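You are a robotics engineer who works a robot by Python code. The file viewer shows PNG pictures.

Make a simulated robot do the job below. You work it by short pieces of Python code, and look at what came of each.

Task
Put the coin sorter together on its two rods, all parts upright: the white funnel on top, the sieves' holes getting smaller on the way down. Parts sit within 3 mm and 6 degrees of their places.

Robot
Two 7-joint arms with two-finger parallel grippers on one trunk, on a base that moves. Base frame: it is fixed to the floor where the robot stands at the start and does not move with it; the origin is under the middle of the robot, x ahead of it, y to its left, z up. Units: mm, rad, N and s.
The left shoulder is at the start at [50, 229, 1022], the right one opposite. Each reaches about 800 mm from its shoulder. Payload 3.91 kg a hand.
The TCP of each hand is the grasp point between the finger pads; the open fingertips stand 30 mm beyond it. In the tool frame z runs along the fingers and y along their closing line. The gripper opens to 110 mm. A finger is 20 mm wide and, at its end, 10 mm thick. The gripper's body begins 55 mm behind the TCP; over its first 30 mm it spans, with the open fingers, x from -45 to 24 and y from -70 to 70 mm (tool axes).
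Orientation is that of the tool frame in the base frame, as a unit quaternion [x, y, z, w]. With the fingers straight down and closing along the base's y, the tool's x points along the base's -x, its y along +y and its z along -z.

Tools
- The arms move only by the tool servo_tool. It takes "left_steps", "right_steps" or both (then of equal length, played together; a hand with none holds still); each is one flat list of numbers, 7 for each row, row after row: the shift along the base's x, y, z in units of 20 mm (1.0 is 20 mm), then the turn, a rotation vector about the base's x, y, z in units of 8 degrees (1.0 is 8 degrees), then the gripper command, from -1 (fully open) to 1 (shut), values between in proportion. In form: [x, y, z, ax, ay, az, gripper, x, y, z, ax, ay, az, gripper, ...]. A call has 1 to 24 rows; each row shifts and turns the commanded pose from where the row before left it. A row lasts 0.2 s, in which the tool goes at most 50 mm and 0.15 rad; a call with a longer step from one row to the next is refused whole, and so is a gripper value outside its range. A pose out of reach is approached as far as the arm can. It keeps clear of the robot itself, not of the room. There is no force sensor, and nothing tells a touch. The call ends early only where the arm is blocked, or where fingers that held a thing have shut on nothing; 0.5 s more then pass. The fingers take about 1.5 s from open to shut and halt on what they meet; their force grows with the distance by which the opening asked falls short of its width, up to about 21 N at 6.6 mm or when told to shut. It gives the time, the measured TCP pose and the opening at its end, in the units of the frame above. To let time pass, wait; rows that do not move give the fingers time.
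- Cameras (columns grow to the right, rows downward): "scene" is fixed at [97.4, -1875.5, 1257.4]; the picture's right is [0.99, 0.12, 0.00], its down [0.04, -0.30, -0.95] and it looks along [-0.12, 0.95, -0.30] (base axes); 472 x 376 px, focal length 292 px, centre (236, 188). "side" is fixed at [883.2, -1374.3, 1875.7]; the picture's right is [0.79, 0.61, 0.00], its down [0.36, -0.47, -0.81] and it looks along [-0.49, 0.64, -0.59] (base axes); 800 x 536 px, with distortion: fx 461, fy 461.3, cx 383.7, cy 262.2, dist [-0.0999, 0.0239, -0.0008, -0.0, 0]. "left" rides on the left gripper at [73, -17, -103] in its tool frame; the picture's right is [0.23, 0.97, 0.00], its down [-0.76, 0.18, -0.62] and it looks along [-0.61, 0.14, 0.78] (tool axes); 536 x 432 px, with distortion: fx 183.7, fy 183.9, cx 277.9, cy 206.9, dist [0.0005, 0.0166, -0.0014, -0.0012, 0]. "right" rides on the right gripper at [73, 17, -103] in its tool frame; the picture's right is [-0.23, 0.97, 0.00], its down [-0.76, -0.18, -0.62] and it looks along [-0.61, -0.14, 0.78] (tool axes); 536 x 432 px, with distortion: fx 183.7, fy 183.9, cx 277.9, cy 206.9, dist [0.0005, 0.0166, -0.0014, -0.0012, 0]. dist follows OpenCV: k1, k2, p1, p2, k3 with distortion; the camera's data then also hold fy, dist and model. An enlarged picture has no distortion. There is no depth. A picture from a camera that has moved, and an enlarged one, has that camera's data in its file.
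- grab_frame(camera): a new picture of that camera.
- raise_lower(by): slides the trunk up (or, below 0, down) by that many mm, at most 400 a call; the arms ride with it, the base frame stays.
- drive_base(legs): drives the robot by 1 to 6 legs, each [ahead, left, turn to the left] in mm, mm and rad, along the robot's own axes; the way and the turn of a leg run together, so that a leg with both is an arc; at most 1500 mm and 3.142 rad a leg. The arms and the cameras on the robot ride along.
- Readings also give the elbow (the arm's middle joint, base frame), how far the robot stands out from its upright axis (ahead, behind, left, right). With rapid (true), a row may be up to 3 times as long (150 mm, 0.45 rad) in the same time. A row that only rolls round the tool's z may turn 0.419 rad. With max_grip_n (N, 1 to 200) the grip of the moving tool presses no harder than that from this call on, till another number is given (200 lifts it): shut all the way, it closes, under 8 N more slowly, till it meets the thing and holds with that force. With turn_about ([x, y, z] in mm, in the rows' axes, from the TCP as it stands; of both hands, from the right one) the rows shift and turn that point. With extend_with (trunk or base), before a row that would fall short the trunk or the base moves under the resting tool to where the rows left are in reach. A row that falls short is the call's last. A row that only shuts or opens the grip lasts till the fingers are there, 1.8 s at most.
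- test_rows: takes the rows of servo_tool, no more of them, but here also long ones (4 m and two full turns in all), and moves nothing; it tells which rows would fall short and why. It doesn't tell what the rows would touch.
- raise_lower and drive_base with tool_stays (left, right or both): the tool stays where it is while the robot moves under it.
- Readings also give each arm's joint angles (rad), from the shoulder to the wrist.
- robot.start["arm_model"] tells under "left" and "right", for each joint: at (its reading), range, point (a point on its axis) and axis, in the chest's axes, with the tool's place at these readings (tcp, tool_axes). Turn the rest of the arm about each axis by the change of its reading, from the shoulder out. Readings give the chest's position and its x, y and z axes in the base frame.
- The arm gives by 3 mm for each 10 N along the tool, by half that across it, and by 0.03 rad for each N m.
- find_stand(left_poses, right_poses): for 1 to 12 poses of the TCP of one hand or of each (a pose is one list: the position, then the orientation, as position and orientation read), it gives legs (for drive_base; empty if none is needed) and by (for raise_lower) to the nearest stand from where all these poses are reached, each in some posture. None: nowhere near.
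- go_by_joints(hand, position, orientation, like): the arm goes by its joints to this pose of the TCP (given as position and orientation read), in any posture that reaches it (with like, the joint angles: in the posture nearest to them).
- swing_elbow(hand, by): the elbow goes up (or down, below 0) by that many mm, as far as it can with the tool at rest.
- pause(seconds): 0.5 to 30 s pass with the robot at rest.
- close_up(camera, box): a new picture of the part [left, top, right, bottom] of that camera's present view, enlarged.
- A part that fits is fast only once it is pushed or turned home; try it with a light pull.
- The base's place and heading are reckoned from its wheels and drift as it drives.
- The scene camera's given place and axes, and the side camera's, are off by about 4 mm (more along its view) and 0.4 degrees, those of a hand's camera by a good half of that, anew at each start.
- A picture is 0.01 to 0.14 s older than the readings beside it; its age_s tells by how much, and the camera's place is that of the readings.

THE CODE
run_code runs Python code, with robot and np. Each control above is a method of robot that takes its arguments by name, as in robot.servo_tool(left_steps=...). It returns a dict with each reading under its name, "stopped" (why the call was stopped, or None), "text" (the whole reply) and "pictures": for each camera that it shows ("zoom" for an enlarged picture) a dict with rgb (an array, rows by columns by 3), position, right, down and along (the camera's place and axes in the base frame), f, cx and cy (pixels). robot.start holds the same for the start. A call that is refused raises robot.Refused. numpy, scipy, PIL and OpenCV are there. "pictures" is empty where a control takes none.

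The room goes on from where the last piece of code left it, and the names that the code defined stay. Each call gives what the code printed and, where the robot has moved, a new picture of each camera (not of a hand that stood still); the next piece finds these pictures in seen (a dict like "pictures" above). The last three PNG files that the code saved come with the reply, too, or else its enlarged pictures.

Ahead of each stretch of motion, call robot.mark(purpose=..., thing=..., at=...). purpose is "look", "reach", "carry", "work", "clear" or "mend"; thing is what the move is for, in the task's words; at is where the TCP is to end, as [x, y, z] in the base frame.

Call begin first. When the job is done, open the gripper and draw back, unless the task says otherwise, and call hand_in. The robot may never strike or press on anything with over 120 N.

Request:
begin()

```text
The code runs in /workdir/runs/start0.
clock: 0.0
left_position: [238.9, 160.0, 1105.6]
left_orientation: [-0.001, 1.0, -0.001, 0.0]
left_finger_gap: 109.9
left_joint angles: [2.114, 0.744, -1.08, 2.096, 2.429, -2.011, 1.663]
left_elbow: [251.0, 423.2, 1155.8]
right_position: [461.8, -91.7, 1064.0]
right_orientation: [0.0, 1.0, 0.0, 0.0]
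right_finger_gap: 110.1
right_joint angles: [1.899, 0.38, -1.286, 1.401, -1.312, 2.011, -2.018]
right_elbow: [326.5, -325.1, 1120.4]
trunk travel left (down, up): [-242.0, 261.0]
robot x, y, heading: [1.2, -1.0, -0.001]
stands out: [507.0, 295.0, 495.0, 396.0]
chest position: [0.6, -0.2, 1020.9]
chest axes: [[1.0, 0.0, 0.0], [0.0, 1.0, 0.0], [0.0, 0.0, 1.0]]
at 0 s; pictures: scene, right, left, side
```

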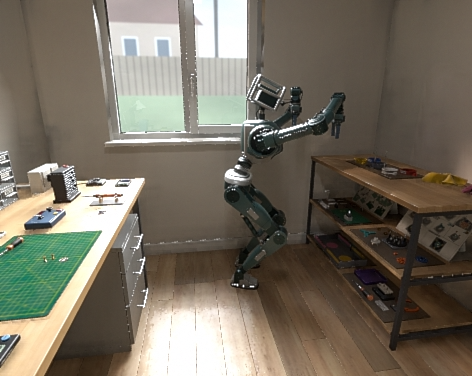

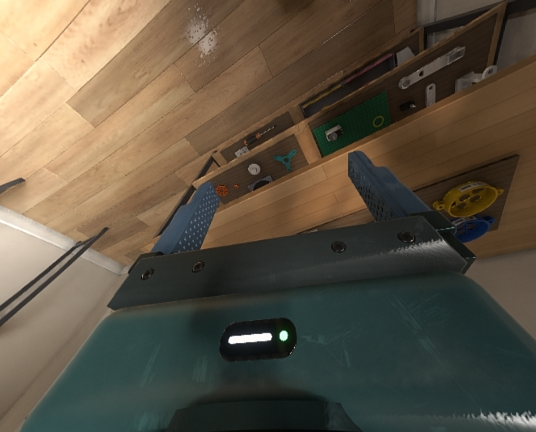

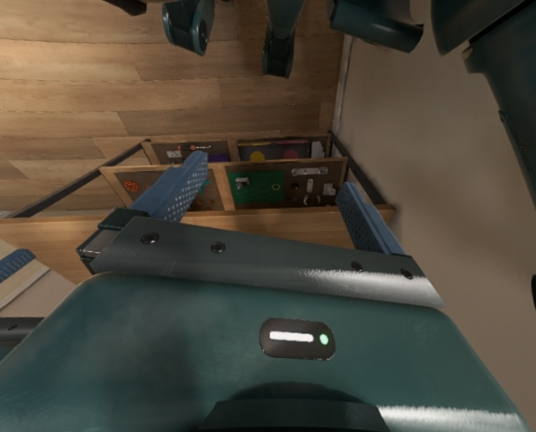

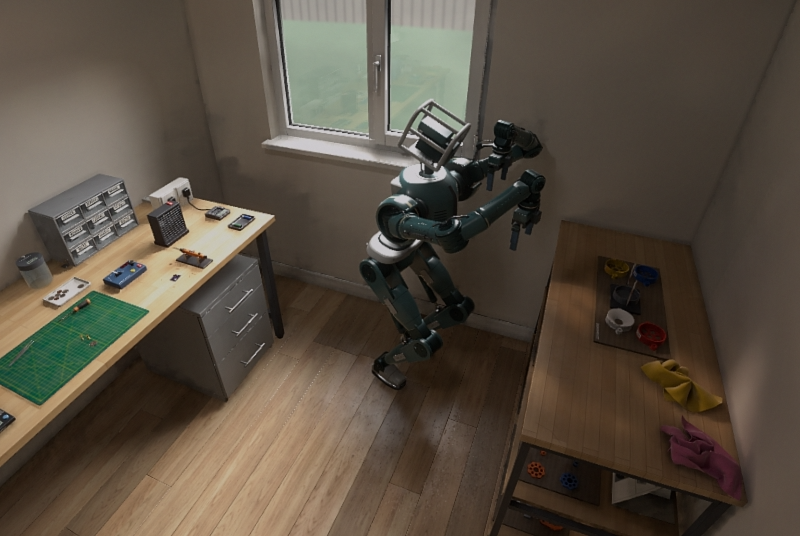

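```python
from PIL import Image
import cv2
def save(p,name): Image.fromarray(np.asarray(p['rgb']).astype(np.uint8)).save(name)
z1=robot.close_up(camera='side',box=[570,240,700,370]); print(z1['text']); p=z1['pictures']['zoom']; print({k:(v if k!='rgb' else np.shape(v)) for k,v in p.items()}); save(p,'a.png')
z2=robot.close_up(camera='scene',box=[340,135,430,200]); p=z2['pictures']['zoom']; print({k:(v if k!='rgb' else np.shape(v)) for k,v in p.items()}); save(p,'b.png')
z3=robot.close_up(camera='right',box=[420,150,530,250]); save(z3['pictures']['zoom'],'c.png')
print(robot.start.keys()); print(robot.start['arm_model'])
```

```text
3.93 times; it has an f, cx and cy of its own
{'position': array([  883.2, -1374.3,  1875.7]), 'right': array([0.7906, 0.6123, 0.    ]), 'down': array([ 0.3632, -0.4689, -0.8051]), 'along': array([-0.493 ,  0.6366, -0.5931]), 'f': 1812.5, 'cx': -627.2, 'cy': 90.6, 'age_s': 0.059, 'rgb': (538, 800, 3)}
{'position': array([   97.4, -1875.5,  1257.4]), 'right': array([0.9923, 0.1241, 0.    ]), 'down': array([ 0.037 , -0.2962, -0.9544]), 'along': array([-0.1184,  0.947 , -0.2985]), 'f': 1529.1, 'cx': -545.4, 'cy': 295.5, 'age_s': 0.081, 'rgb': (376, 472, 3)}
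dict_keys(['stopped', 'text', 'clock', 'left_position', 'left_orientation', 'left_finger_gap', 'left_joint angles', 'left_elbow', 'right_position', 'right_orientation', 'right_finger_gap', 'right_joint angles', 'right_elbow', 'trunk travel left (down, up)', 'robot x, y, heading', 'stands out', 'chest position', 'chest axes', 'pictures', 'arm_model'])
{'left': {'at': [2.11272, 0.74316, -1.08018, 2.09544, 2.42932, -2.0101, 1.66312], 'range': [[-1.15192, 2.96706], [-0.40143, 2.56563], [-2.56563, 2.56563], [0.03491, 2.51327], [-2.86234, 2.86234], [-2.00713, 2.00713], [-3.00197, 3.00197]], 'point': [[50.0, 164.6, 0.0], [50.0, 229.0, 0.0], [108.7, 291.9, 35.3], [250.9, 425.8, 132.0], [256.5, 344.5, 186.5], [239.4, 160.7, 273.3], [239.4, 160.6, 218.3]], 'axis': [[0.0, -1.0, 0.0], [-0.5158, 0.0, 0.8567], [-0.6308, -0.6766, -0.3798], [0.7281, -0.3469, -0.5913], [0.0837, 0.901, -0.4256], [-0.9957, 0.0924, -0.0002], [-0.0002, 0.0003, 1.0]], 'slides': [False, False, False, False, False, False, False], 'tcp': [239.5, 160.6, 83.3], 'tool_axes': [[-1.0, 0.0001, -0.0002], [0.0001, 1.0, -0.0003], [0.0002, -0.0003, -1.0]]}, 'right': {'at': [1.89909, 0.38013, -1.28613, 1.40115, -1.31284, 2.00992, -2.01778], 'range': [[-1.15192, 2.96706], [-0.40143, 2.56563], [-2.56563, 2.56563], [0.03491, 2.51327], [-2.86234, 2.86234], [-2.00713, 2.00713], [-3.00197, 3.00197]], 'point': [[50.0, -164.6, 0.0], [50.0, -229.0, 0.0], [131.7, -263.5, 27.8], [327.4, -326.2, 100.4], [381.5, -258.2, 145.9], [461.3, -91.7, 232.7], [461.3, -91.7, 177.7]], 'axis': [[0.0, -1.0, 0.0], [0.3224, 0.0, -0.9466], [0.879, -0.371, 0.2994], [-0.4081, -0.2607, 0.8749], [0.3913, 0.8159, 0.4257], [-0.9016, 0.4325, 0.0], [0.0002, 0.0004, -1.0]], 'slides': [False, False, False, False, False, False, False], 'tcp': [461.4, -91.7, 42.7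], 'tool_axes': [[-1.0, 0.0003, -0.0002], [0.0003, 1.0, 0.0004], [0.0002, 0.0004, -1.0]]}}
at 0 s; pictures: a.png, b.png, c.png
```

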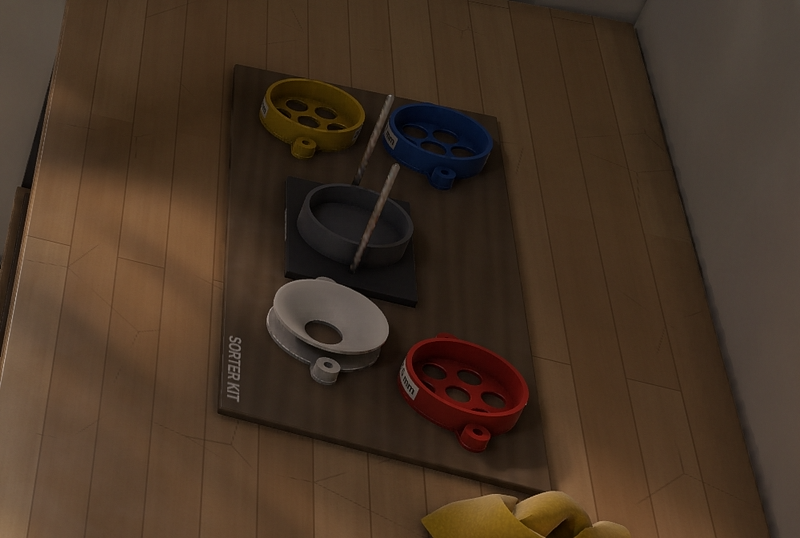

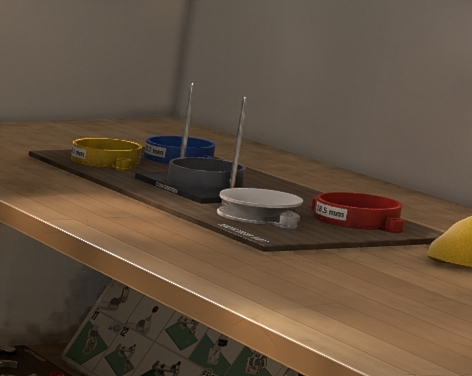

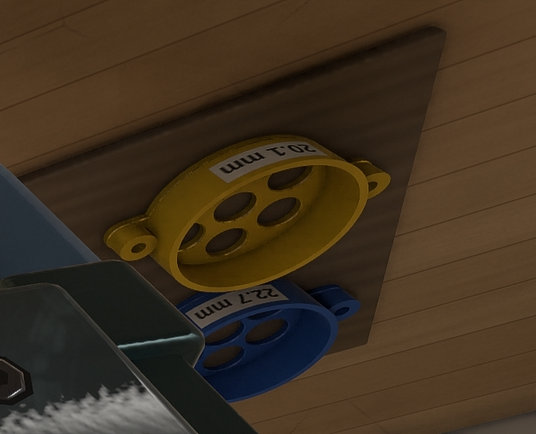

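```python
Z={}
def zoom(cam,box,name,gain=1.0,up=1):
    p=robot.close_up(camera=cam,box=box)['pictures']['zoom']; Z[name]=p
    a=np.asarray(p['rgb']).astype(float)
    a=255*(np.clip(a*gain/255,0,1))**0.8
    im=Image.fromarray(a.astype(np.uint8))
    if up!=1: im=im.resize((im.width*up,im.height*up),Image.BICUBIC)
    im.save(name+'.png'); print(name,p['f'],p['cx'],p['cy'],np.shape(p['rgb']))
    return p
zoom('scene',[345,140,400,184],'sc1',1.4,2)
zoom('scene',[372,145,427,189],'sc2',1.4,2)
zoom('side',[590,250,670,312],'si1',1.8,2)
```

```text
sc1 2491.6 -930.5 410.2 (376, 472, 3)
sc2 2491.6 -1161.2 367.5 (376, 472, 3)
si1 3850.2 -1722.9 104.0 (538, 800, 3)
at 0 s; pictures: sc1.png, sc2.png, si1.png
```

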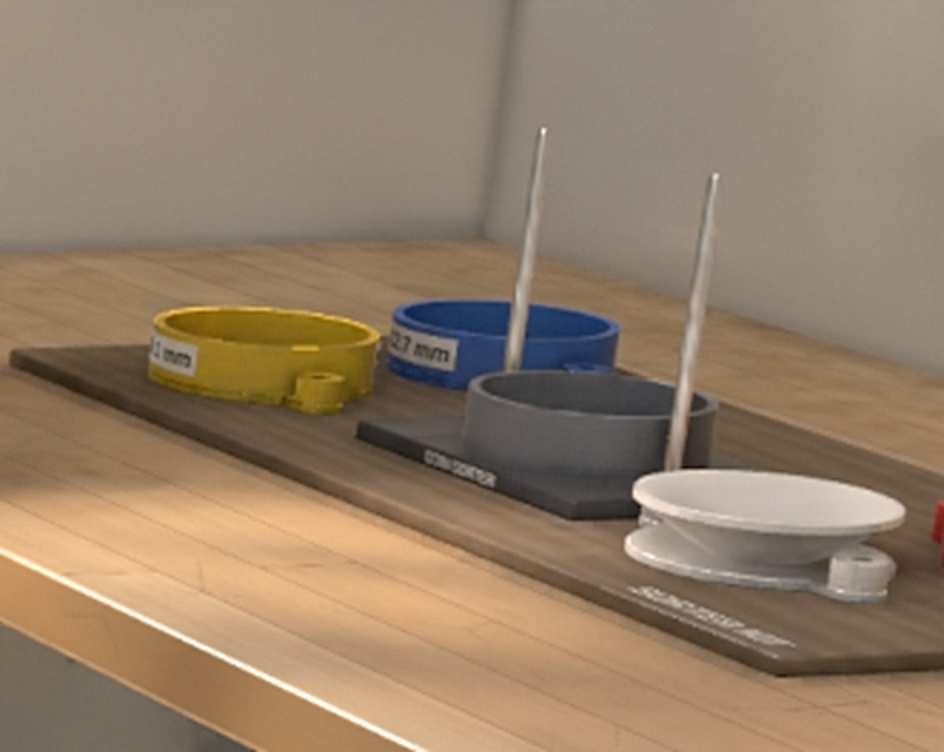

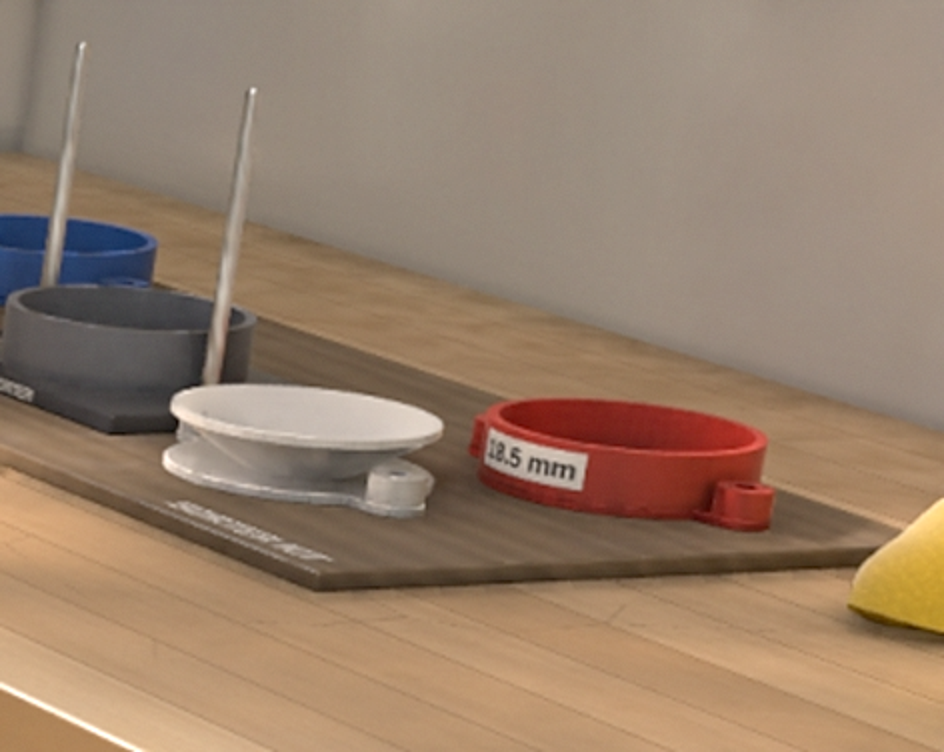

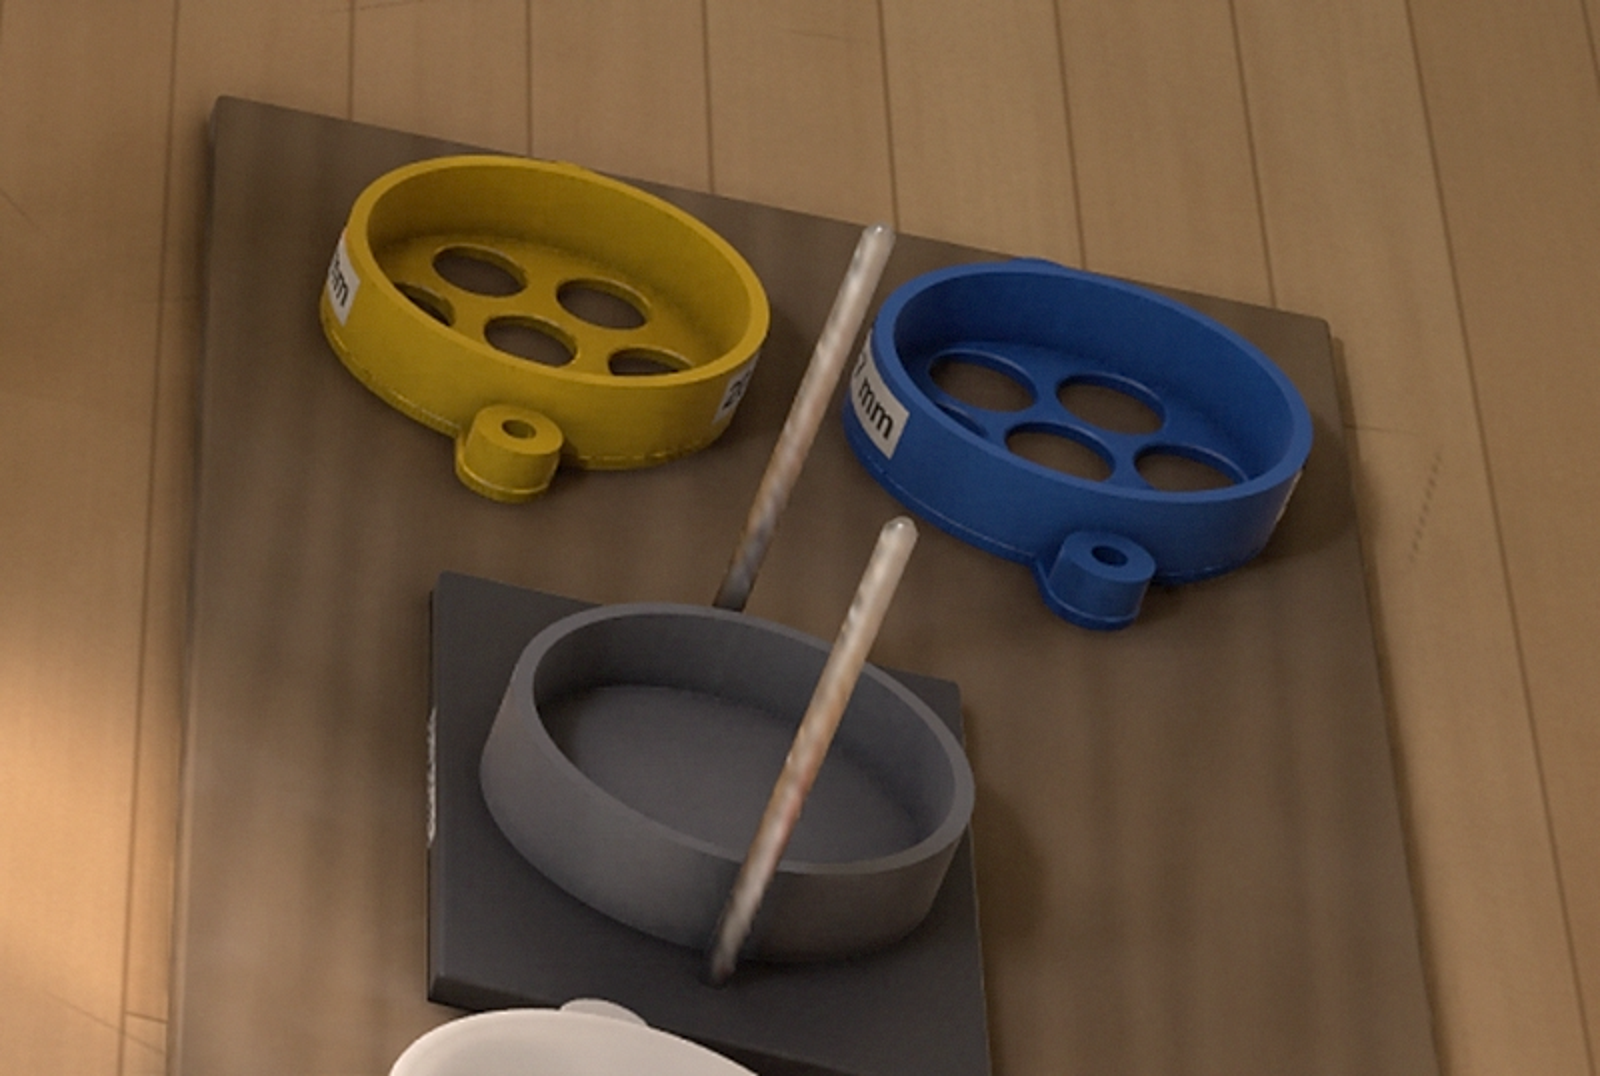

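```python
zoom('side',[595,295,675,357],'si2',1.8,2)
def ray(p,u,v):
    d=np.array(p['right'])*(u-p['cx'])/p['f']+np.array(p['down'])*(v-p['cy'])/p.get('fy',p['f'])+np.array(p['along'])
    return np.array(p['position'],float),d/np.linalg.norm(d)
def tri(rs):
    A=np.zeros((3,3));b=np.zeros(3)
    for o,d in rs:
        M=np.eye(3)-np.outer(d,d);A+=M;b+=M@o
    X=np.linalg.solve(A,b)
    return X.round(1),[round(float(np.linalg.norm(np.cross(X-o,d))),1) for o,d in rs]
def onz(r,z):
    o,d=r; return o+d*(z-o[2])/d[2]
def proj(p,X):
    X=np.asarray(X,float)-np.array(p['position'])
    z=X@np.array(p['along'])
    return np.stack([p['cx']+p['f']*(X@np.array(p['right']))/z,p['cy']+p['f']*(X@np.array(p['down']))/z],-1)
h=lambda n,u,v:ray(Z[n],u/2,v/2)
print('far tip',tri([h('sc1',543,128),h('si1',880,228)]))
print('near tip',tri([h('sc1',715,174),h('si1',903,520)]))
print('mat corner',tri([h('sc1',12,351),h('si1',219,96)]))
print('base corner far',tri([h('sc1',358,423),h('si1',441,572)]))
print('base corner near',tri([h('sc1',572,503),h('si1',433,975)]))
print('yellow lug',tri([h('sc1',321,377),h('si1',518,429)]))
print('blue lug',tri([h('sc1',588,368),h('si1',1108,556)]))
```

```text
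si2 3779.2 -1732.6 -275.4 (538, 800, 3)
far tip (array([803. , 194.4, 926.4]), [5.0, 5.0])
near tip (array([831.7,  92. , 927. ]), [4.4, 4.4])
mat corner (array([652.6, 368.2, 795.9]), [4.7, 4.7])
base corner far (array([749.3, 198.7, 804.6]), [4.6, 4.6])
base corner near (array([786.5,  57.8, 806.5]), [4.8, 4.8])
yellow lug (array([748.8, 251.6, 812. ]), [4.9, 4.9])
blue lug (array([864.5, 282.9, 812.4]), [4.7, 4.7])
at 0 s; pictures: si2.png
```

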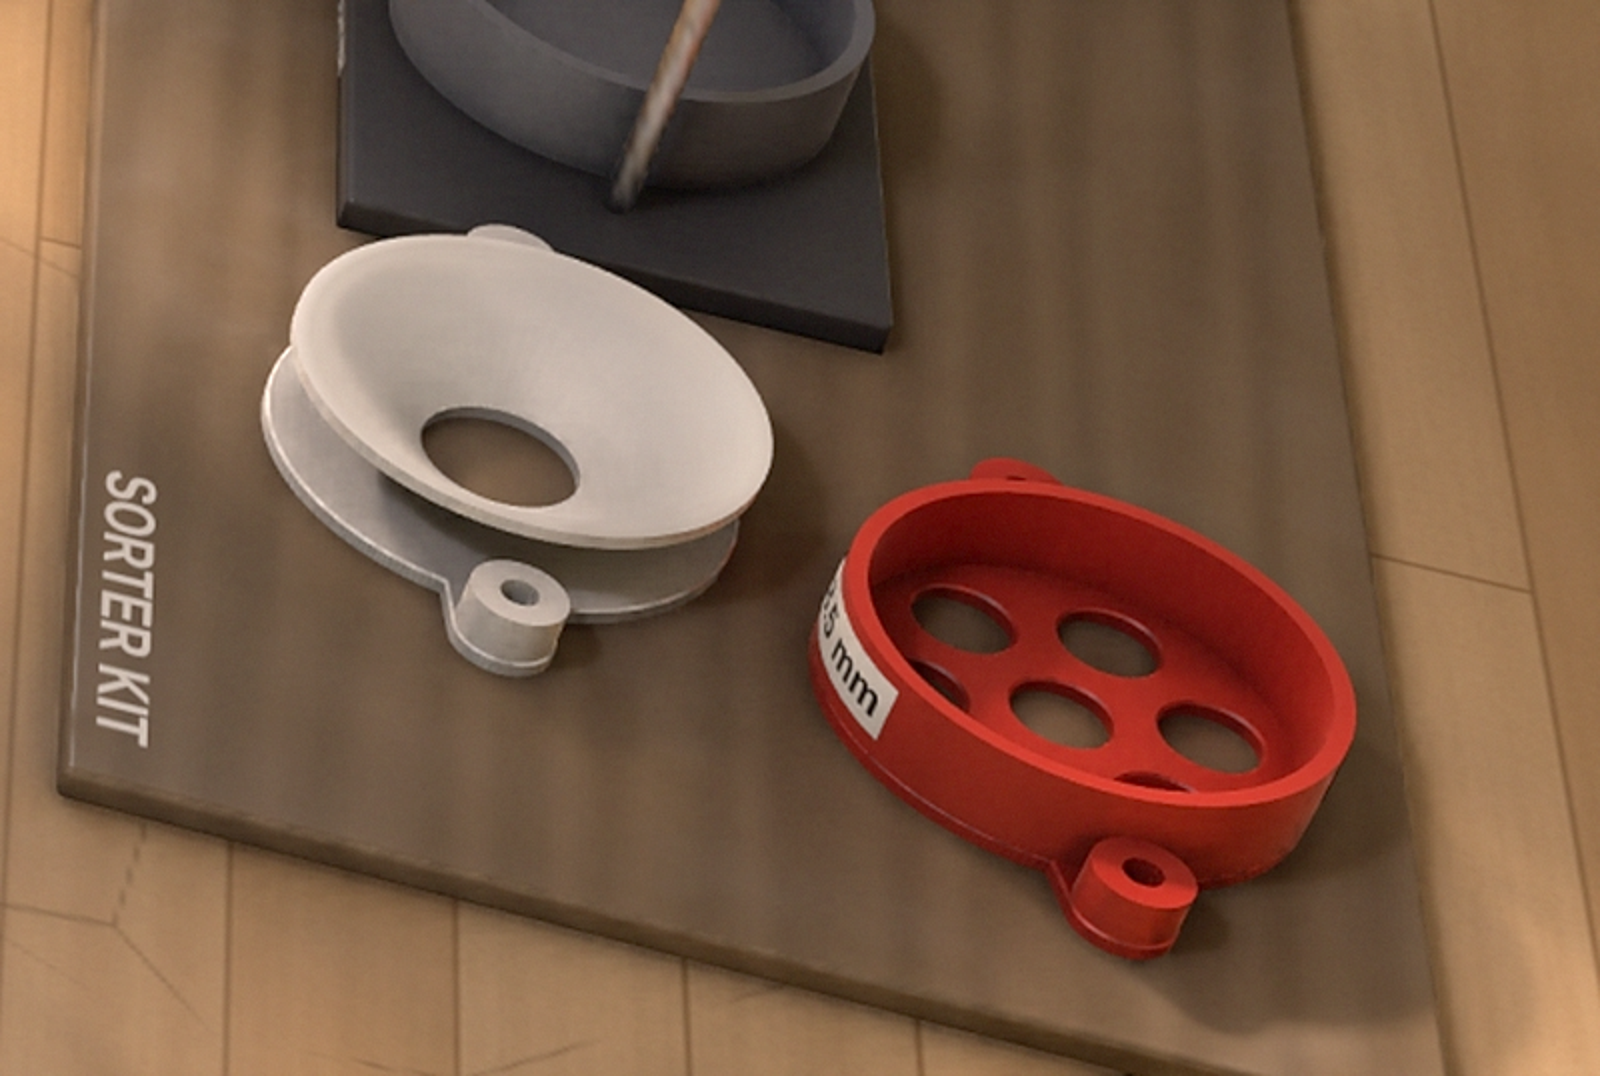

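```python
print('red lug',tri([h('sc2',746,486),h('si2',1143,872)]))
print('white lug',tri([h('sc2',400,473),h('si2',519,592)]))
print('mat corner',tri([h('sc2',317,573),h('si2',60,765)]))
def circ(P):
    P=np.array(P);A=np.c_[2*P[:,:2],np.ones(len(P))];b=(P[:,:2]**2).sum(1);s=np.linalg.lstsq(A,b,rcond=None)[0]
    r=np.sqrt(s[2]+s[0]**2+s[1]**2);return s[:2].round(1),round(2*r,1),np.round(np.linalg.norm(P[:,:2]-s[:2],axis=1)-r,1)
for nm,im,z,pts in [('red','si2',822,[(843,570),(900,495),(1000,478),(1150,511),(1300,615),(1356,720),(1300,793),(1200,806),(1050,775),(900,680)]),
 ('white','si2',824,[(291,335),(340,255),(450,234),(600,272),(730,365),(773,450),(720,528),(620,549),(480,520),(340,425)]),
 ('yel','si1',822,[(345,230),(400,167),(480,156),(600,176),(720,240),(770,320),(720,375),(640,386),(500,360),(380,290)]),
 ('blue','si1',822,[(871,340),(920,278),(1000,263),(1130,284),(1260,350),(1312,430),(1260,490),(1180,502),(1050,480),(920,412)]),
 ('gray','si1',834,[(511,690),(560,618),(650,602),(780,623),(920,705),(974,795),(920,862),(840,874),(690,845),(560,770)])]:
    print(nm,circ([onz(h(im,*q),z) for q in pts]))
# shelf edges
s=robot.start['pictures']['side']; print({k:v for k,v in s.items() if k!='rgb'})
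def und(p,u,v):
    K=np.array([[p['f'],0,p['cx']],[0,p.get('fy',p['f']),p['cy']],[0,0,1]])
    q=cv2.undistortPoints(np.array([[[u,v]]],float),K,np.array(p['dist']),P=K)[0,0]; return q
for q in [(561,221),(692,245),(522,432),(746,497)]:
    print(onz(ray(s,*und(s,*q)),790).round(0))
for q in [(272,275),(535,342),(400,310)]:
    print('wall',onz(ray(s,*und(s,*q)),0).round(0))
```

```text
red lug (array([961.8, -56.2, 814.9]), [4.7, 4.7])
white lug (array([848.3, -50.7, 814.7]), [4.4, 4.4])
mat corner (array([ 790.8, -137.5,  800.2]), [3.7, 3.7])
red (array([943.5,  -9.7]), np.float64(88.7), array([ 0.1, -0.2,  0.1,  0.4, -1. ,  0.5,  0.4, -0.5,  0. ,  0. ]))
white (array([837.5,  -5.7]), np.float64(89.6), array([-0.4,  0.2,  1. ,  0.1, -1. , -0.1, -0. ,  0.8,  0.6, -1.2]))
yel (array([743.9, 297.5]), np.float64(88.2), array([ 0.7,  0. , -0.2, -0.2, -0.4,  0.6,  0.4, -0.4, -0.6,  0. ]))
blue (array([850.1, 327.2]), np.float64(88.5), array([ 0.6, -0.9, -0.4,  0.1,  0.7,  0.3, -0.6, -0.5,  0. ,  0.6]))
gray (array([821.5, 132.1]), np.float64(87.8), array([ 0.4,  0.1, -0.1,  0.2, -0.8,  0.4,  0.6, -0.1, -0.7, -0.1]))
{'position': array([  883.2, -1374.3,  1875.7]), 'right': array([0.7906, 0.6123, 0.    ]), 'down': array([ 0.3632, -0.4689, -0.8051]), 'along': array([-0.493 ,  0.6366, -0.5931]), 'f': 461.0, 'cx': 383.7, 'cy': 262.2, 'fy': 461.3, 'dist': array([-0.0999,  0.0239, -0.0008, -0.    ,  0.    ]), 'model': 'radial', 'age_s': 0.059}
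[430. 542. 790.]
[971. 717. 790.]
[ 746. -590.  790.]
[1283. -434.  790.]
wall [-1175.    71.     0.]
wall [459. 562.   0.]
wall [-301.  316.    0.]
at 0 s; pictures: none, as the robot has not moved
```

```python
zoom('scene',[190,150,370,310],'legs',1.5,2)
zoom('side',[400,180,720,400],'wall',1.8,2)
zoom('left',[240,20,440,240],'lw',1.5,2)
print(robot.start['pictures']['left']['position'])
```

```text
legs 685.2 132.6 89.3 (376, 472, 3)
wall 1063.2 -31.0 199.4 (538, 800, 3)
lw 369.5 144.2 367.1 (434, 536, 3)
[ 166.   143.3 1208.4]
at 0 s; pictures: legs.png, wall.png, lw.png
```

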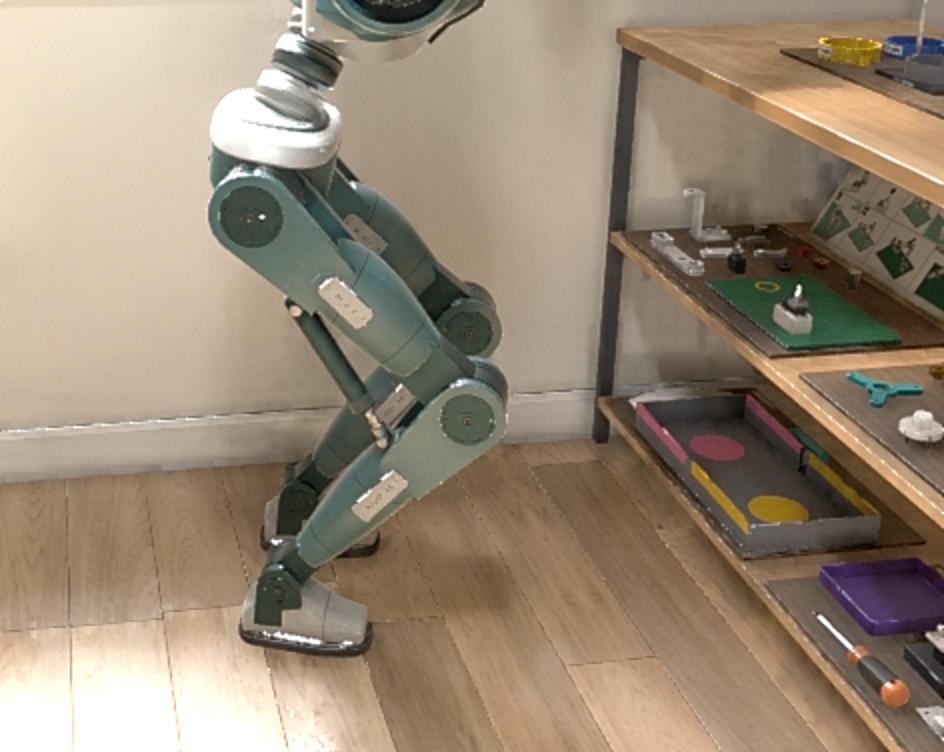

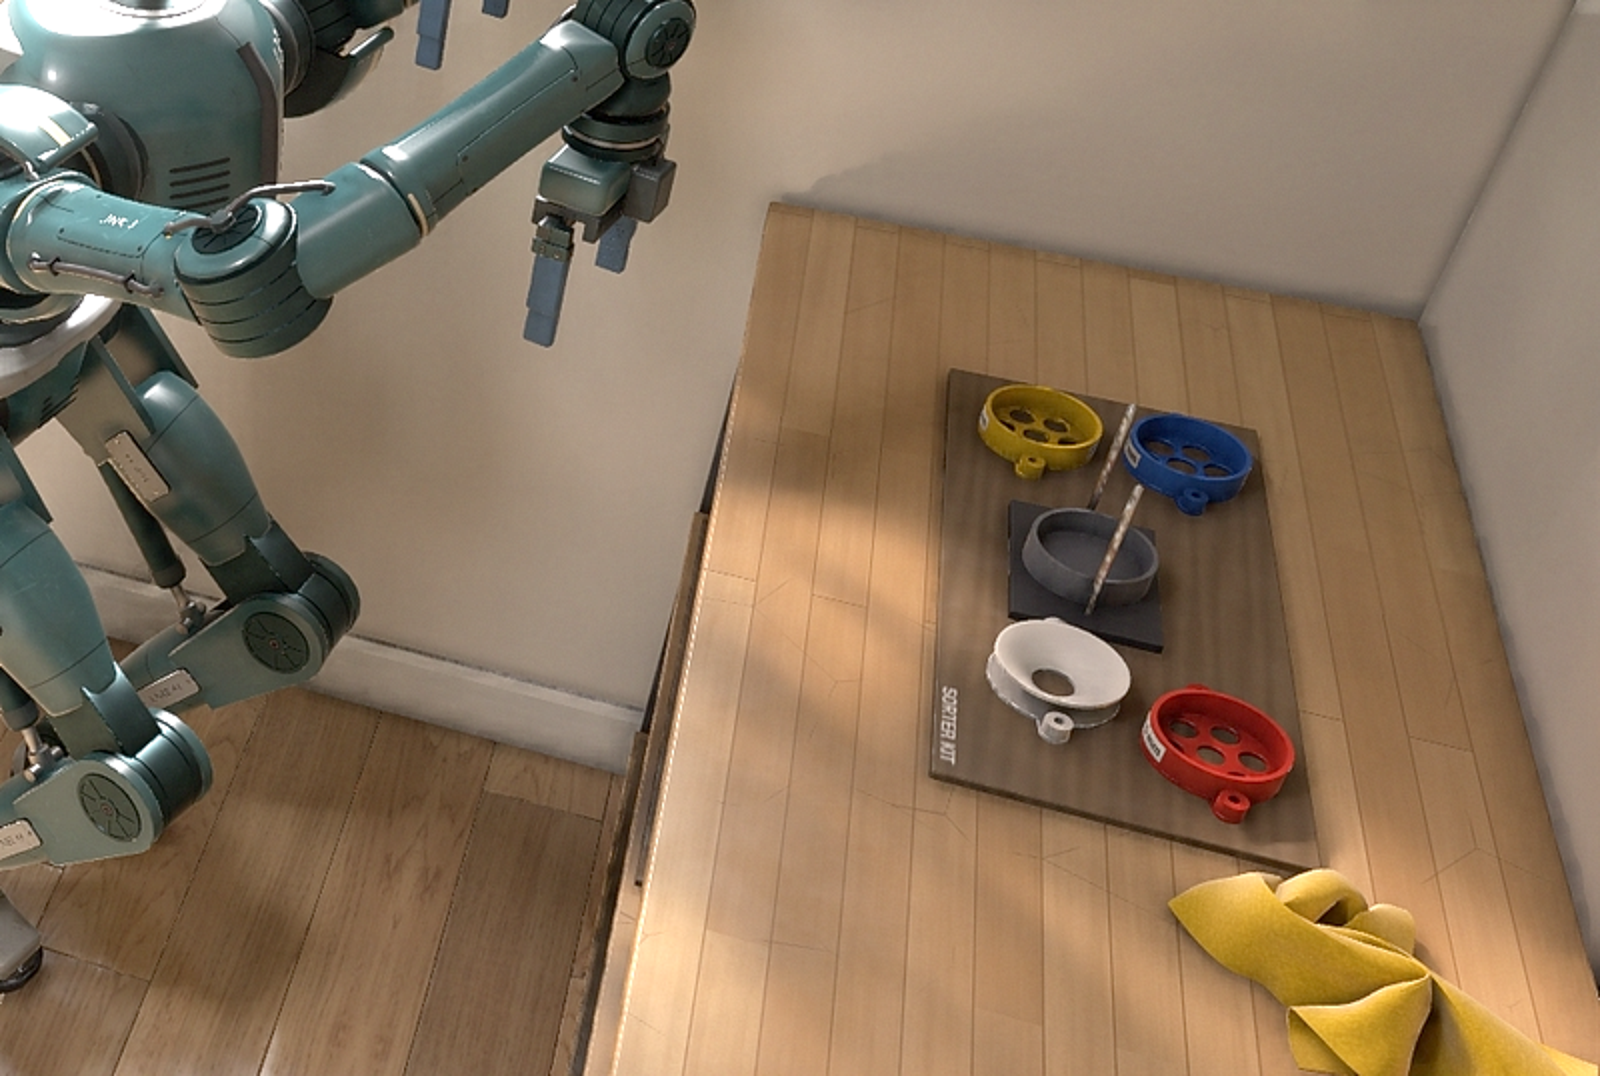

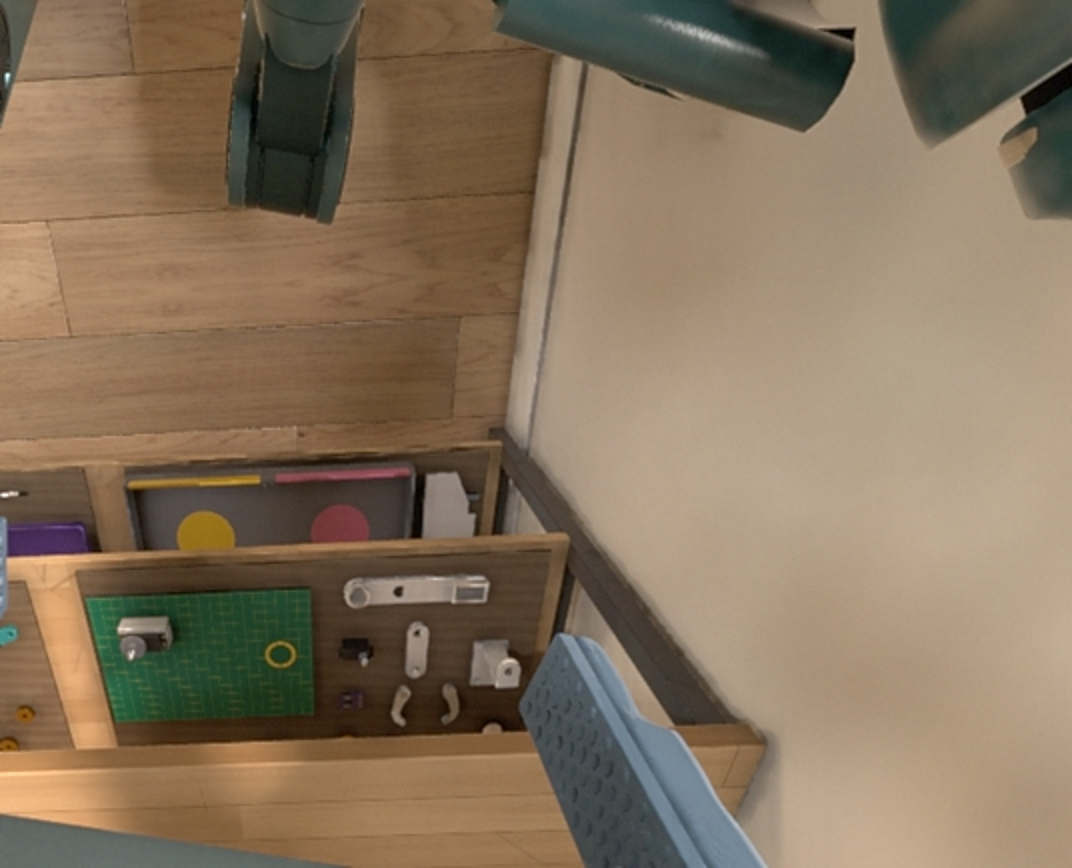

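```python
th=np.radians(15.6); N=np.array([np.cos(th),np.sin(th),0]); T=np.array([-np.sin(th),np.cos(th),0]); UP=np.array([0,0,1.])
nt=lambda X:np.round([np.dot(X,N),np.dot(X,T),X[2]],0)
for nm,rs in [('shelf corner',[h('legs',617,29),h('wall',770,203),h('lw',765,741)]),('mid shelf',[h('legs',611,232),h('wall',696,513),h('lw',568,540)]),('low shelf',[h('legs',598,398),h('wall',636,733),h('lw',501,444)]),('rknee',[h('legs',467,422),h('wall',108,809)]),('lknee',[h('legs',470,334),h('wall',275,646)])]:
    X,e=tri(rs); print(nm,X,e,nt(X))
for r in [h('lw',552,60),h('lw',507,420),h('wall',625,775),h('wall',310,692),h('legs',10,482),h('legs',590,438)]: print('wallfoot',nt(onz(r,0)))
o,d=h('legs',509,400); print('knee front',o+d*(-130-o[1])/d[1])
o,d=h('legs',373,635); print('toe',o+d*(-150-o[1])/d[1])
o,d=h('legs',251,217); print('hip',o+d*(-180-o[1])/d[1])
o,d=h('legs',278,585); print('ankle',o+d*(-170-o[1])/d[1])
from scipy.spatial.transform import Rotation as Rot
def Rdown(phi):  # tool x at azimuth phi (deg), fingers down
    a=np.radians(phi); x=np.array([np.cos(a),np.sin(a),0]); z=np.array([0,0,-1.]); return np.c_[x,np.cross(z,x),z]
def Q(phi): return Rot.from_matrix(Rdown(phi)).as_quat().tolist()
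for phi in (105.6,-74.4):
    R=[[943,-5,835]+Q(phi),[943,-5,980]+Q(phi),[818,143,980]+Q(phi),[818,143,870]+Q(phi),[837,0,835]+Q(phi)]
    L=[[744,302,835]+Q(phi),[850,333,835]+Q(phi),[850,333,980]+Q(phi),[818,143,980]+Q(phi),[818,143,870]+Q(phi)]
    print(phi,'R only',robot.find_stand(right_poses=R+L[:3])['text'])
    print(phi,'both',robot.find_stand(right_poses=R,left_poses=L)['text'])
```

```text
shelf corner [421.1 565.4 784.4] [5.7, 5.4, 0.7] [558. 431. 784.]
mid shelf [435.9 533.2 416.2] [7.4, 7.5, 2.2] [563. 396. 416.]
low shelf [435.2 530.9  83.9] [6.8, 8.6, 4.3] [562. 394.  84.]
rknee [ 164.  -188.2  388.7] [4.4, 4.4] [ 107. -225.  389.]
lknee [173.8  99.2 391.2] [5.7, 5.7] [194.  49. 391.]
wallfoot [131. 414.   0.]
wallfoot [548. 419.   0.]
wallfoot [571. 403.   0.]
wallfoot [186. 399.   0.]
wallfoot [-542.  402.    0.]
wallfoot [552. 406.   0.]
knee front [ 218.87706526 -130.          399.65750741]
toe [  41.05730396 -150.           18.03247987]
hip [-133.472028   -180.          669.13292605]
ankle [ -97.19077916 -170.          104.56735097]
105.6 R only legs: [[225.0, 0.0, 0.0], [0.0, 0.0, 1.571]]
by: 100.0
105.6 both legs: None
by: None
-74.4 R only legs: [[225.0, 0.0, 0.0], [0.0, 0.0, 1.571]]
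by: 100.0
-74.4 both legs: None
by: None
at 0 s; pictures: scene, side
```

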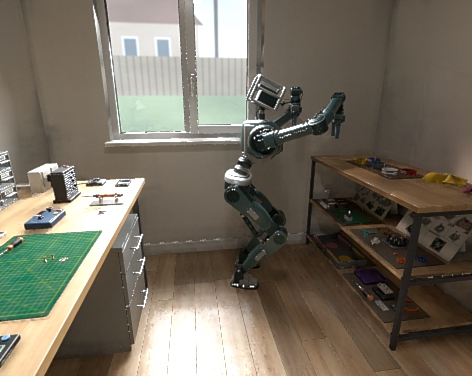

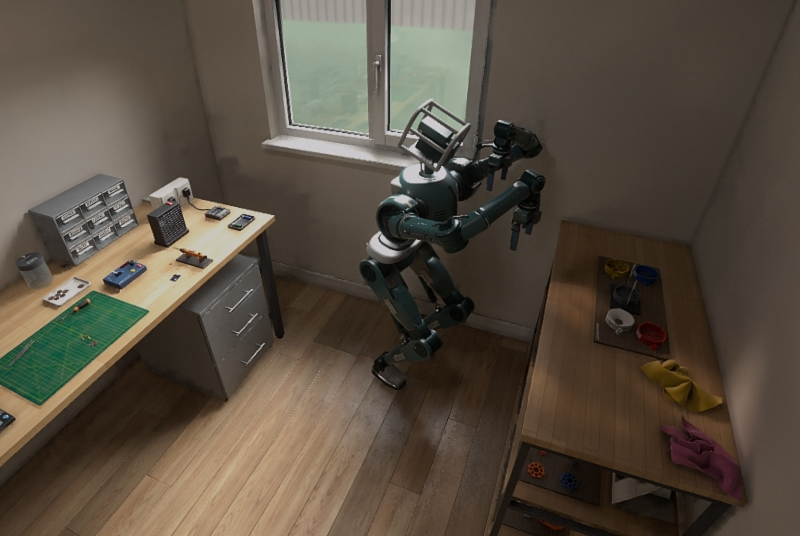

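```python
AM=robot.start['arm_model']
def fk(side,q):
    m=AM[side]; R=np.eye(3); t=np.zeros(3); pts=[]
    for i in range(7):
        p=np.array(m['point'][i]); a=np.array(m['axis'][i]); a=a/np.linalg.norm(a)
        pts.append(R@p+t)
        Ri=Rot.from_rotvec(a*(q[i]-m['at'][i])).as_matrix()
        t=R@(p-Ri@p)+t; R=R@Ri
    return R@np.array(m['tcp'])+t, R@np.array(m['tool_axes']).T, pts
from scipy.optimize import least_squares
def ik(side,q0,P,R):
    rg=np.array(AM[side]['range']); q0=np.clip(q0,rg[:,0]+1e-3,rg[:,1]-1e-3)
    def f(q):
        p,r,_=fk(side,q); return np.r_[(p-P),300*Rot.from_matrix(r@R.T).as_rotvec(),1.0*(q-q0)]
    s=least_squares(f,q0,bounds=(rg[:,0],rg[:,1])); return s.x,np.linalg.norm(s.fun[:6])
def sim(n0,t0,dz,phi):
    q=np.array(AM['left']['at']); P0=np.array(AM['left']['tcp']); ph0=180
    W=[('red hi',905,-260,960,6),('red',905,-260,830,6),('red up',905,-260,980,6),('rod hi',827,-82,980,0),('rod',827,-82,868,0),('rod hi',827,-82,980,0),('yel',797,90,830,-10),('yel hi',797,90,980,-10),('blue',907,90,830,2),('blue hi',907,90,980,2),('fun',806,-226,826,-2)]
    for nm,n,t,z,d in W:
        P=np.array([n-n0,t-t0,z-1021-dz]); ph=phi+d; em=0
        for s in np.linspace(0,1,9)[1:]:
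            q,e=ik('left',q,P0+(P-P0)*s,Rdown(ph0+(ph-ph0)*s)); em=max(em,e)
        P0,ph0=P,ph
        print(nm,q.round(2),round(em,1),(fk('left',q)[2][3]+[n0,t0,1021+dz]).round(0))
for a in [(335,-300,110,90),(335,-300,110,270)]:
    print(a); sim(*a)
```

```text
(335, -300, 110, 90)
red hi [ 1.55  0.14 -1.46  1.01  1.49 -1.65 -0.61] 0.0 [ 695.  -46. 1127.]
red [ 1.35  0.11 -1.55  0.92  1.39 -1.44 -0.65] 0.0 [ 688.  -56. 1063.]
red up [ 1.58  0.14 -1.44  1.    1.51 -1.68 -0.61] 0.0 [ 695.  -47. 1137.]
rod hi [ 1.54  0.78 -1.41  1.65  1.56 -1.72 -0.7 ] 0.0 [ 620.  132. 1127.]
rod [ 1.35  0.77 -1.5   1.63  1.41 -1.5  -0.72] 0.0 [ 616.  131. 1082.]
rod hi [ 1.54  0.78 -1.41  1.65  1.56 -1.72 -0.7 ] 0.0 [ 620.  132. 1127.]
yel [ 1.26  1.14 -1.51  1.59  1.44 -1.35 -1.29] 0.0 [ 526.  202. 1088.]
yel hi [ 1.52  1.17 -1.39  1.65  1.56 -1.71 -1.27] 0.0 [ 523.  207. 1128.]
blue [ 1.31  0.77 -1.47  0.98  1.46 -1.4  -1.33] 0.0 [ 614.  131. 1073.]
blue hi [ 1.57  0.81 -1.43  1.05  1.5  -1.7  -1.3 ] 0.0 [ 613.  140. 1134.]
fun [ 1.29  0.42 -1.55  1.55  1.32 -1.47 -0.46] 0.0 [ 665.   37. 1051.]
(335, -300, 110, 270)
red hi [ 1.66  0.14 -1.68  1.01  1.69 -1.54  2.53] 0.0 [ 694.  -46. 1157.]
red [ 1.45  0.1  -1.76  0.92  1.6  -1.34  2.5 ] 0.0 [ 693.  -59. 1090.]
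red up [ 1.69  0.14 -1.66  1.    1.71 -1.57  2.53] 0.0 [ 693.  -47. 1166.]
rod hi [ 1.73  0.78 -1.68  1.65  1.69 -1.57  2.43] 0.0 [ 617.  133. 1167.]
rod [ 1.55  0.76 -1.77  1.63  1.54 -1.36  2.44] 0.0 [ 623.  129. 1121.]
rod hi [ 1.73  0.78 -1.68  1.65  1.69 -1.57  2.43] 0.0 [ 617.  133. 1167.]
yel [ 1.49  1.13 -1.81  1.59  1.53 -1.26  1.87] 0.0 [ 534.  201. 1114.]
yel hi [ 1.76  1.18 -1.69  1.65  1.65 -1.62  1.86] 0.0 [ 521.  207. 1154.]
blue [ 1.44  0.77 -1.74  0.98  1.64 -1.3   1.81] 0.0 [ 619.  130. 1098.]
blue hi [ 1.71  0.81 -1.7   1.05  1.67 -1.6   1.84] 0.0 [ 611.  140. 1160.]
fun [ 1.46  0.4  -1.79  1.55  1.47 -1.31  2.71] 0.0 [ 676.   33. 1095.]
at 0 s; pictures: none, as the robot has not moved
```

```python
d=335*N-300*T
robot.mark(purpose='reach',thing='red sieve (18.5 mm holes)',at=(d+239*N+160*T+UP*1226).round(0).tolist())
r=robot.raise_lower(by=120); print(r['stopped'],r['chest position'])
c,s_=np.cos(th/2),np.sin(th/2); v=np.array([[c,s_],[-s_,c]])@d[:2]/(np.sin(th/2)/(th/2))
r=robot.drive_base(legs=[[float(v[0]),float(v[1]),float(th)]]); print(r['text']); last=r
```

```text
None [0.2, -0.2, 1142.0]
clock: 8.9
left_position: [507.8, 44.9, 1225.8]
left_orientation: [-0.11, 0.994, -0.001, 0.0]
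left_finger_gap: 109.9
left_joint angles: [2.115, 0.744, -1.082, 2.094, 2.431, -2.009, 1.662]
left_elbow: [458.8, 307.9, 1274.6]
right_position: [777.9, -153.0, 1185.2]
right_orientation: [-0.109, 0.994, 0.0, 0.0]
right_finger_gap: 110.1
right_joint angles: [1.902, 0.38, -1.29, 1.4, -1.309, 2.009, -2.019]
right_elbow: [697.9, -410.2, 1242.1]
trunk travel left (down, up): [-361.0, 142.0]
robot x, y, heading: [308.9, -163.9, 0.221]
stands out: [507.0, 295.0, 495.0, 396.0]
chest position: [308.2, -164.7, 1141.6]
chest axes: [[0.9762, 0.2168, 0.0], [-0.2168, 0.9762, 0.0], [0.0, 0.0, 1.0]]
stopped in leg 1: the robot was blocked (the scanner: something stands in the base's way); the commanded pose is now the measured one
at 9 s; pictures: scene, right, left, side
```

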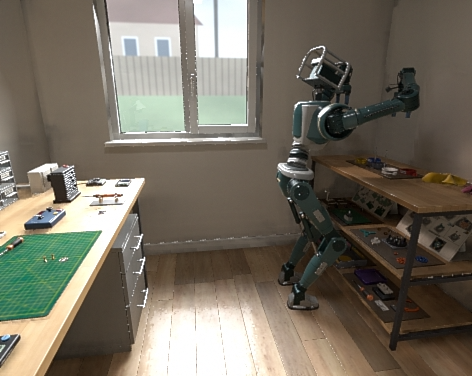

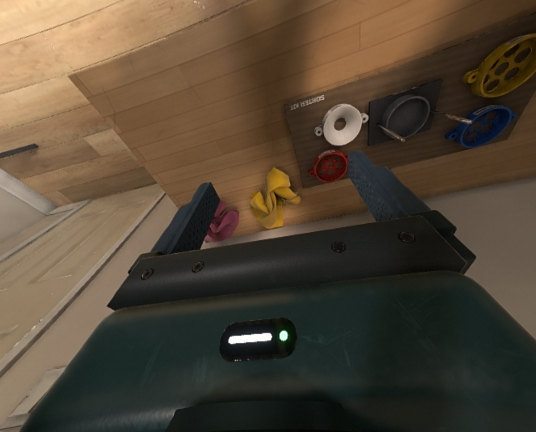

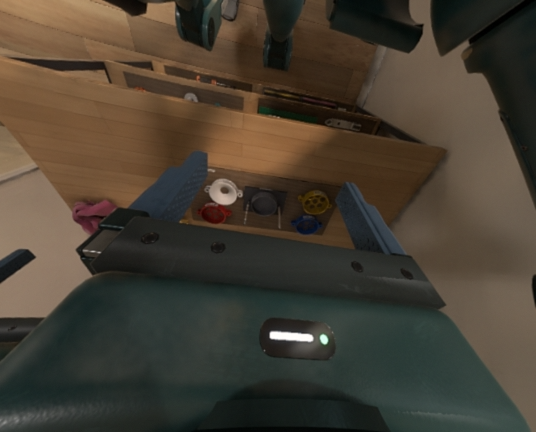

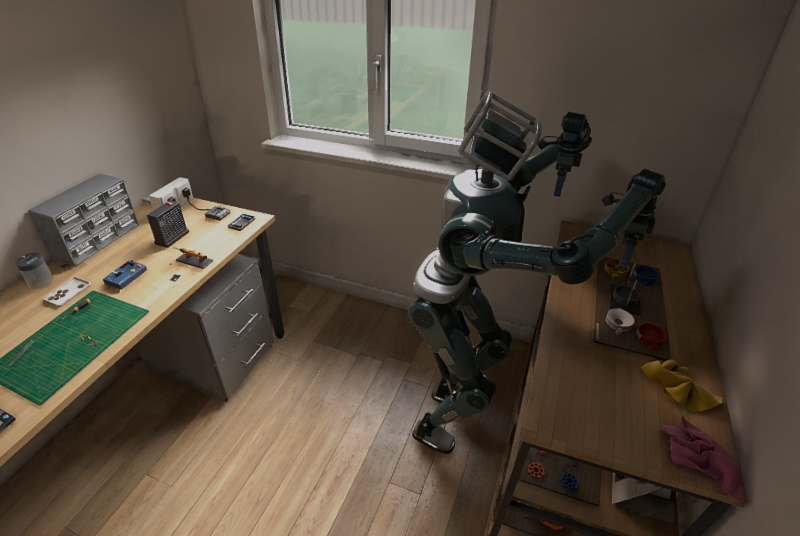

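```python
zoom('left',[185,170,270,238],'L0a',1.6,2)
zoom('left',[250,175,335,243],'L0b',1.6,2)
zoom('right',[290,95,390,190],'R0a',1.6,2)
zoom('right',[360,70,450,150],'R0b',1.6,2)
zoom('right',[440,25,536,155],'R0c',1.6,2)
phi=105.6
P=[[943,-5,830]+Q(phi),[943,-5,985]+Q(phi),[818,143,985]+Q(phi),[818,143,865]+Q(phi),[837,0,825]+Q(phi),[744,302,830]+Q(phi),[850,333,830]+Q(phi),[850,333,985]+Q(phi)]
print(robot.find_stand(left_poses=P)['text'])
P2=[list(np.array(p[:3])+40*N)+p[3:] for p in P]
print(robot.find_stand(left_poses=P2)['text'])
```

```text
L0a 1162.4 585.9 235.0 (434, 536, 3)
L0b 1156.9 175.7 203.4 (434, 536, 3)
R0a 843.7 -17.2 510.9 (434, 536, 3)
R0b 1005.1 -419.6 739.3 (434, 536, 3)
R0c 637.9 -405.3 602.7 (434, 536, 3)
legs: [[-75.0, 75.0, 0.0], [0.0, 0.0, -1.047]]
by: 0.0
legs: [[-75.0, 225.0, 0.0], [0.0, 0.0, -1.571]]
by: 0.0
at 9 s; pictures: scene, side, R0a.png, R0b.png, R0c.png
```

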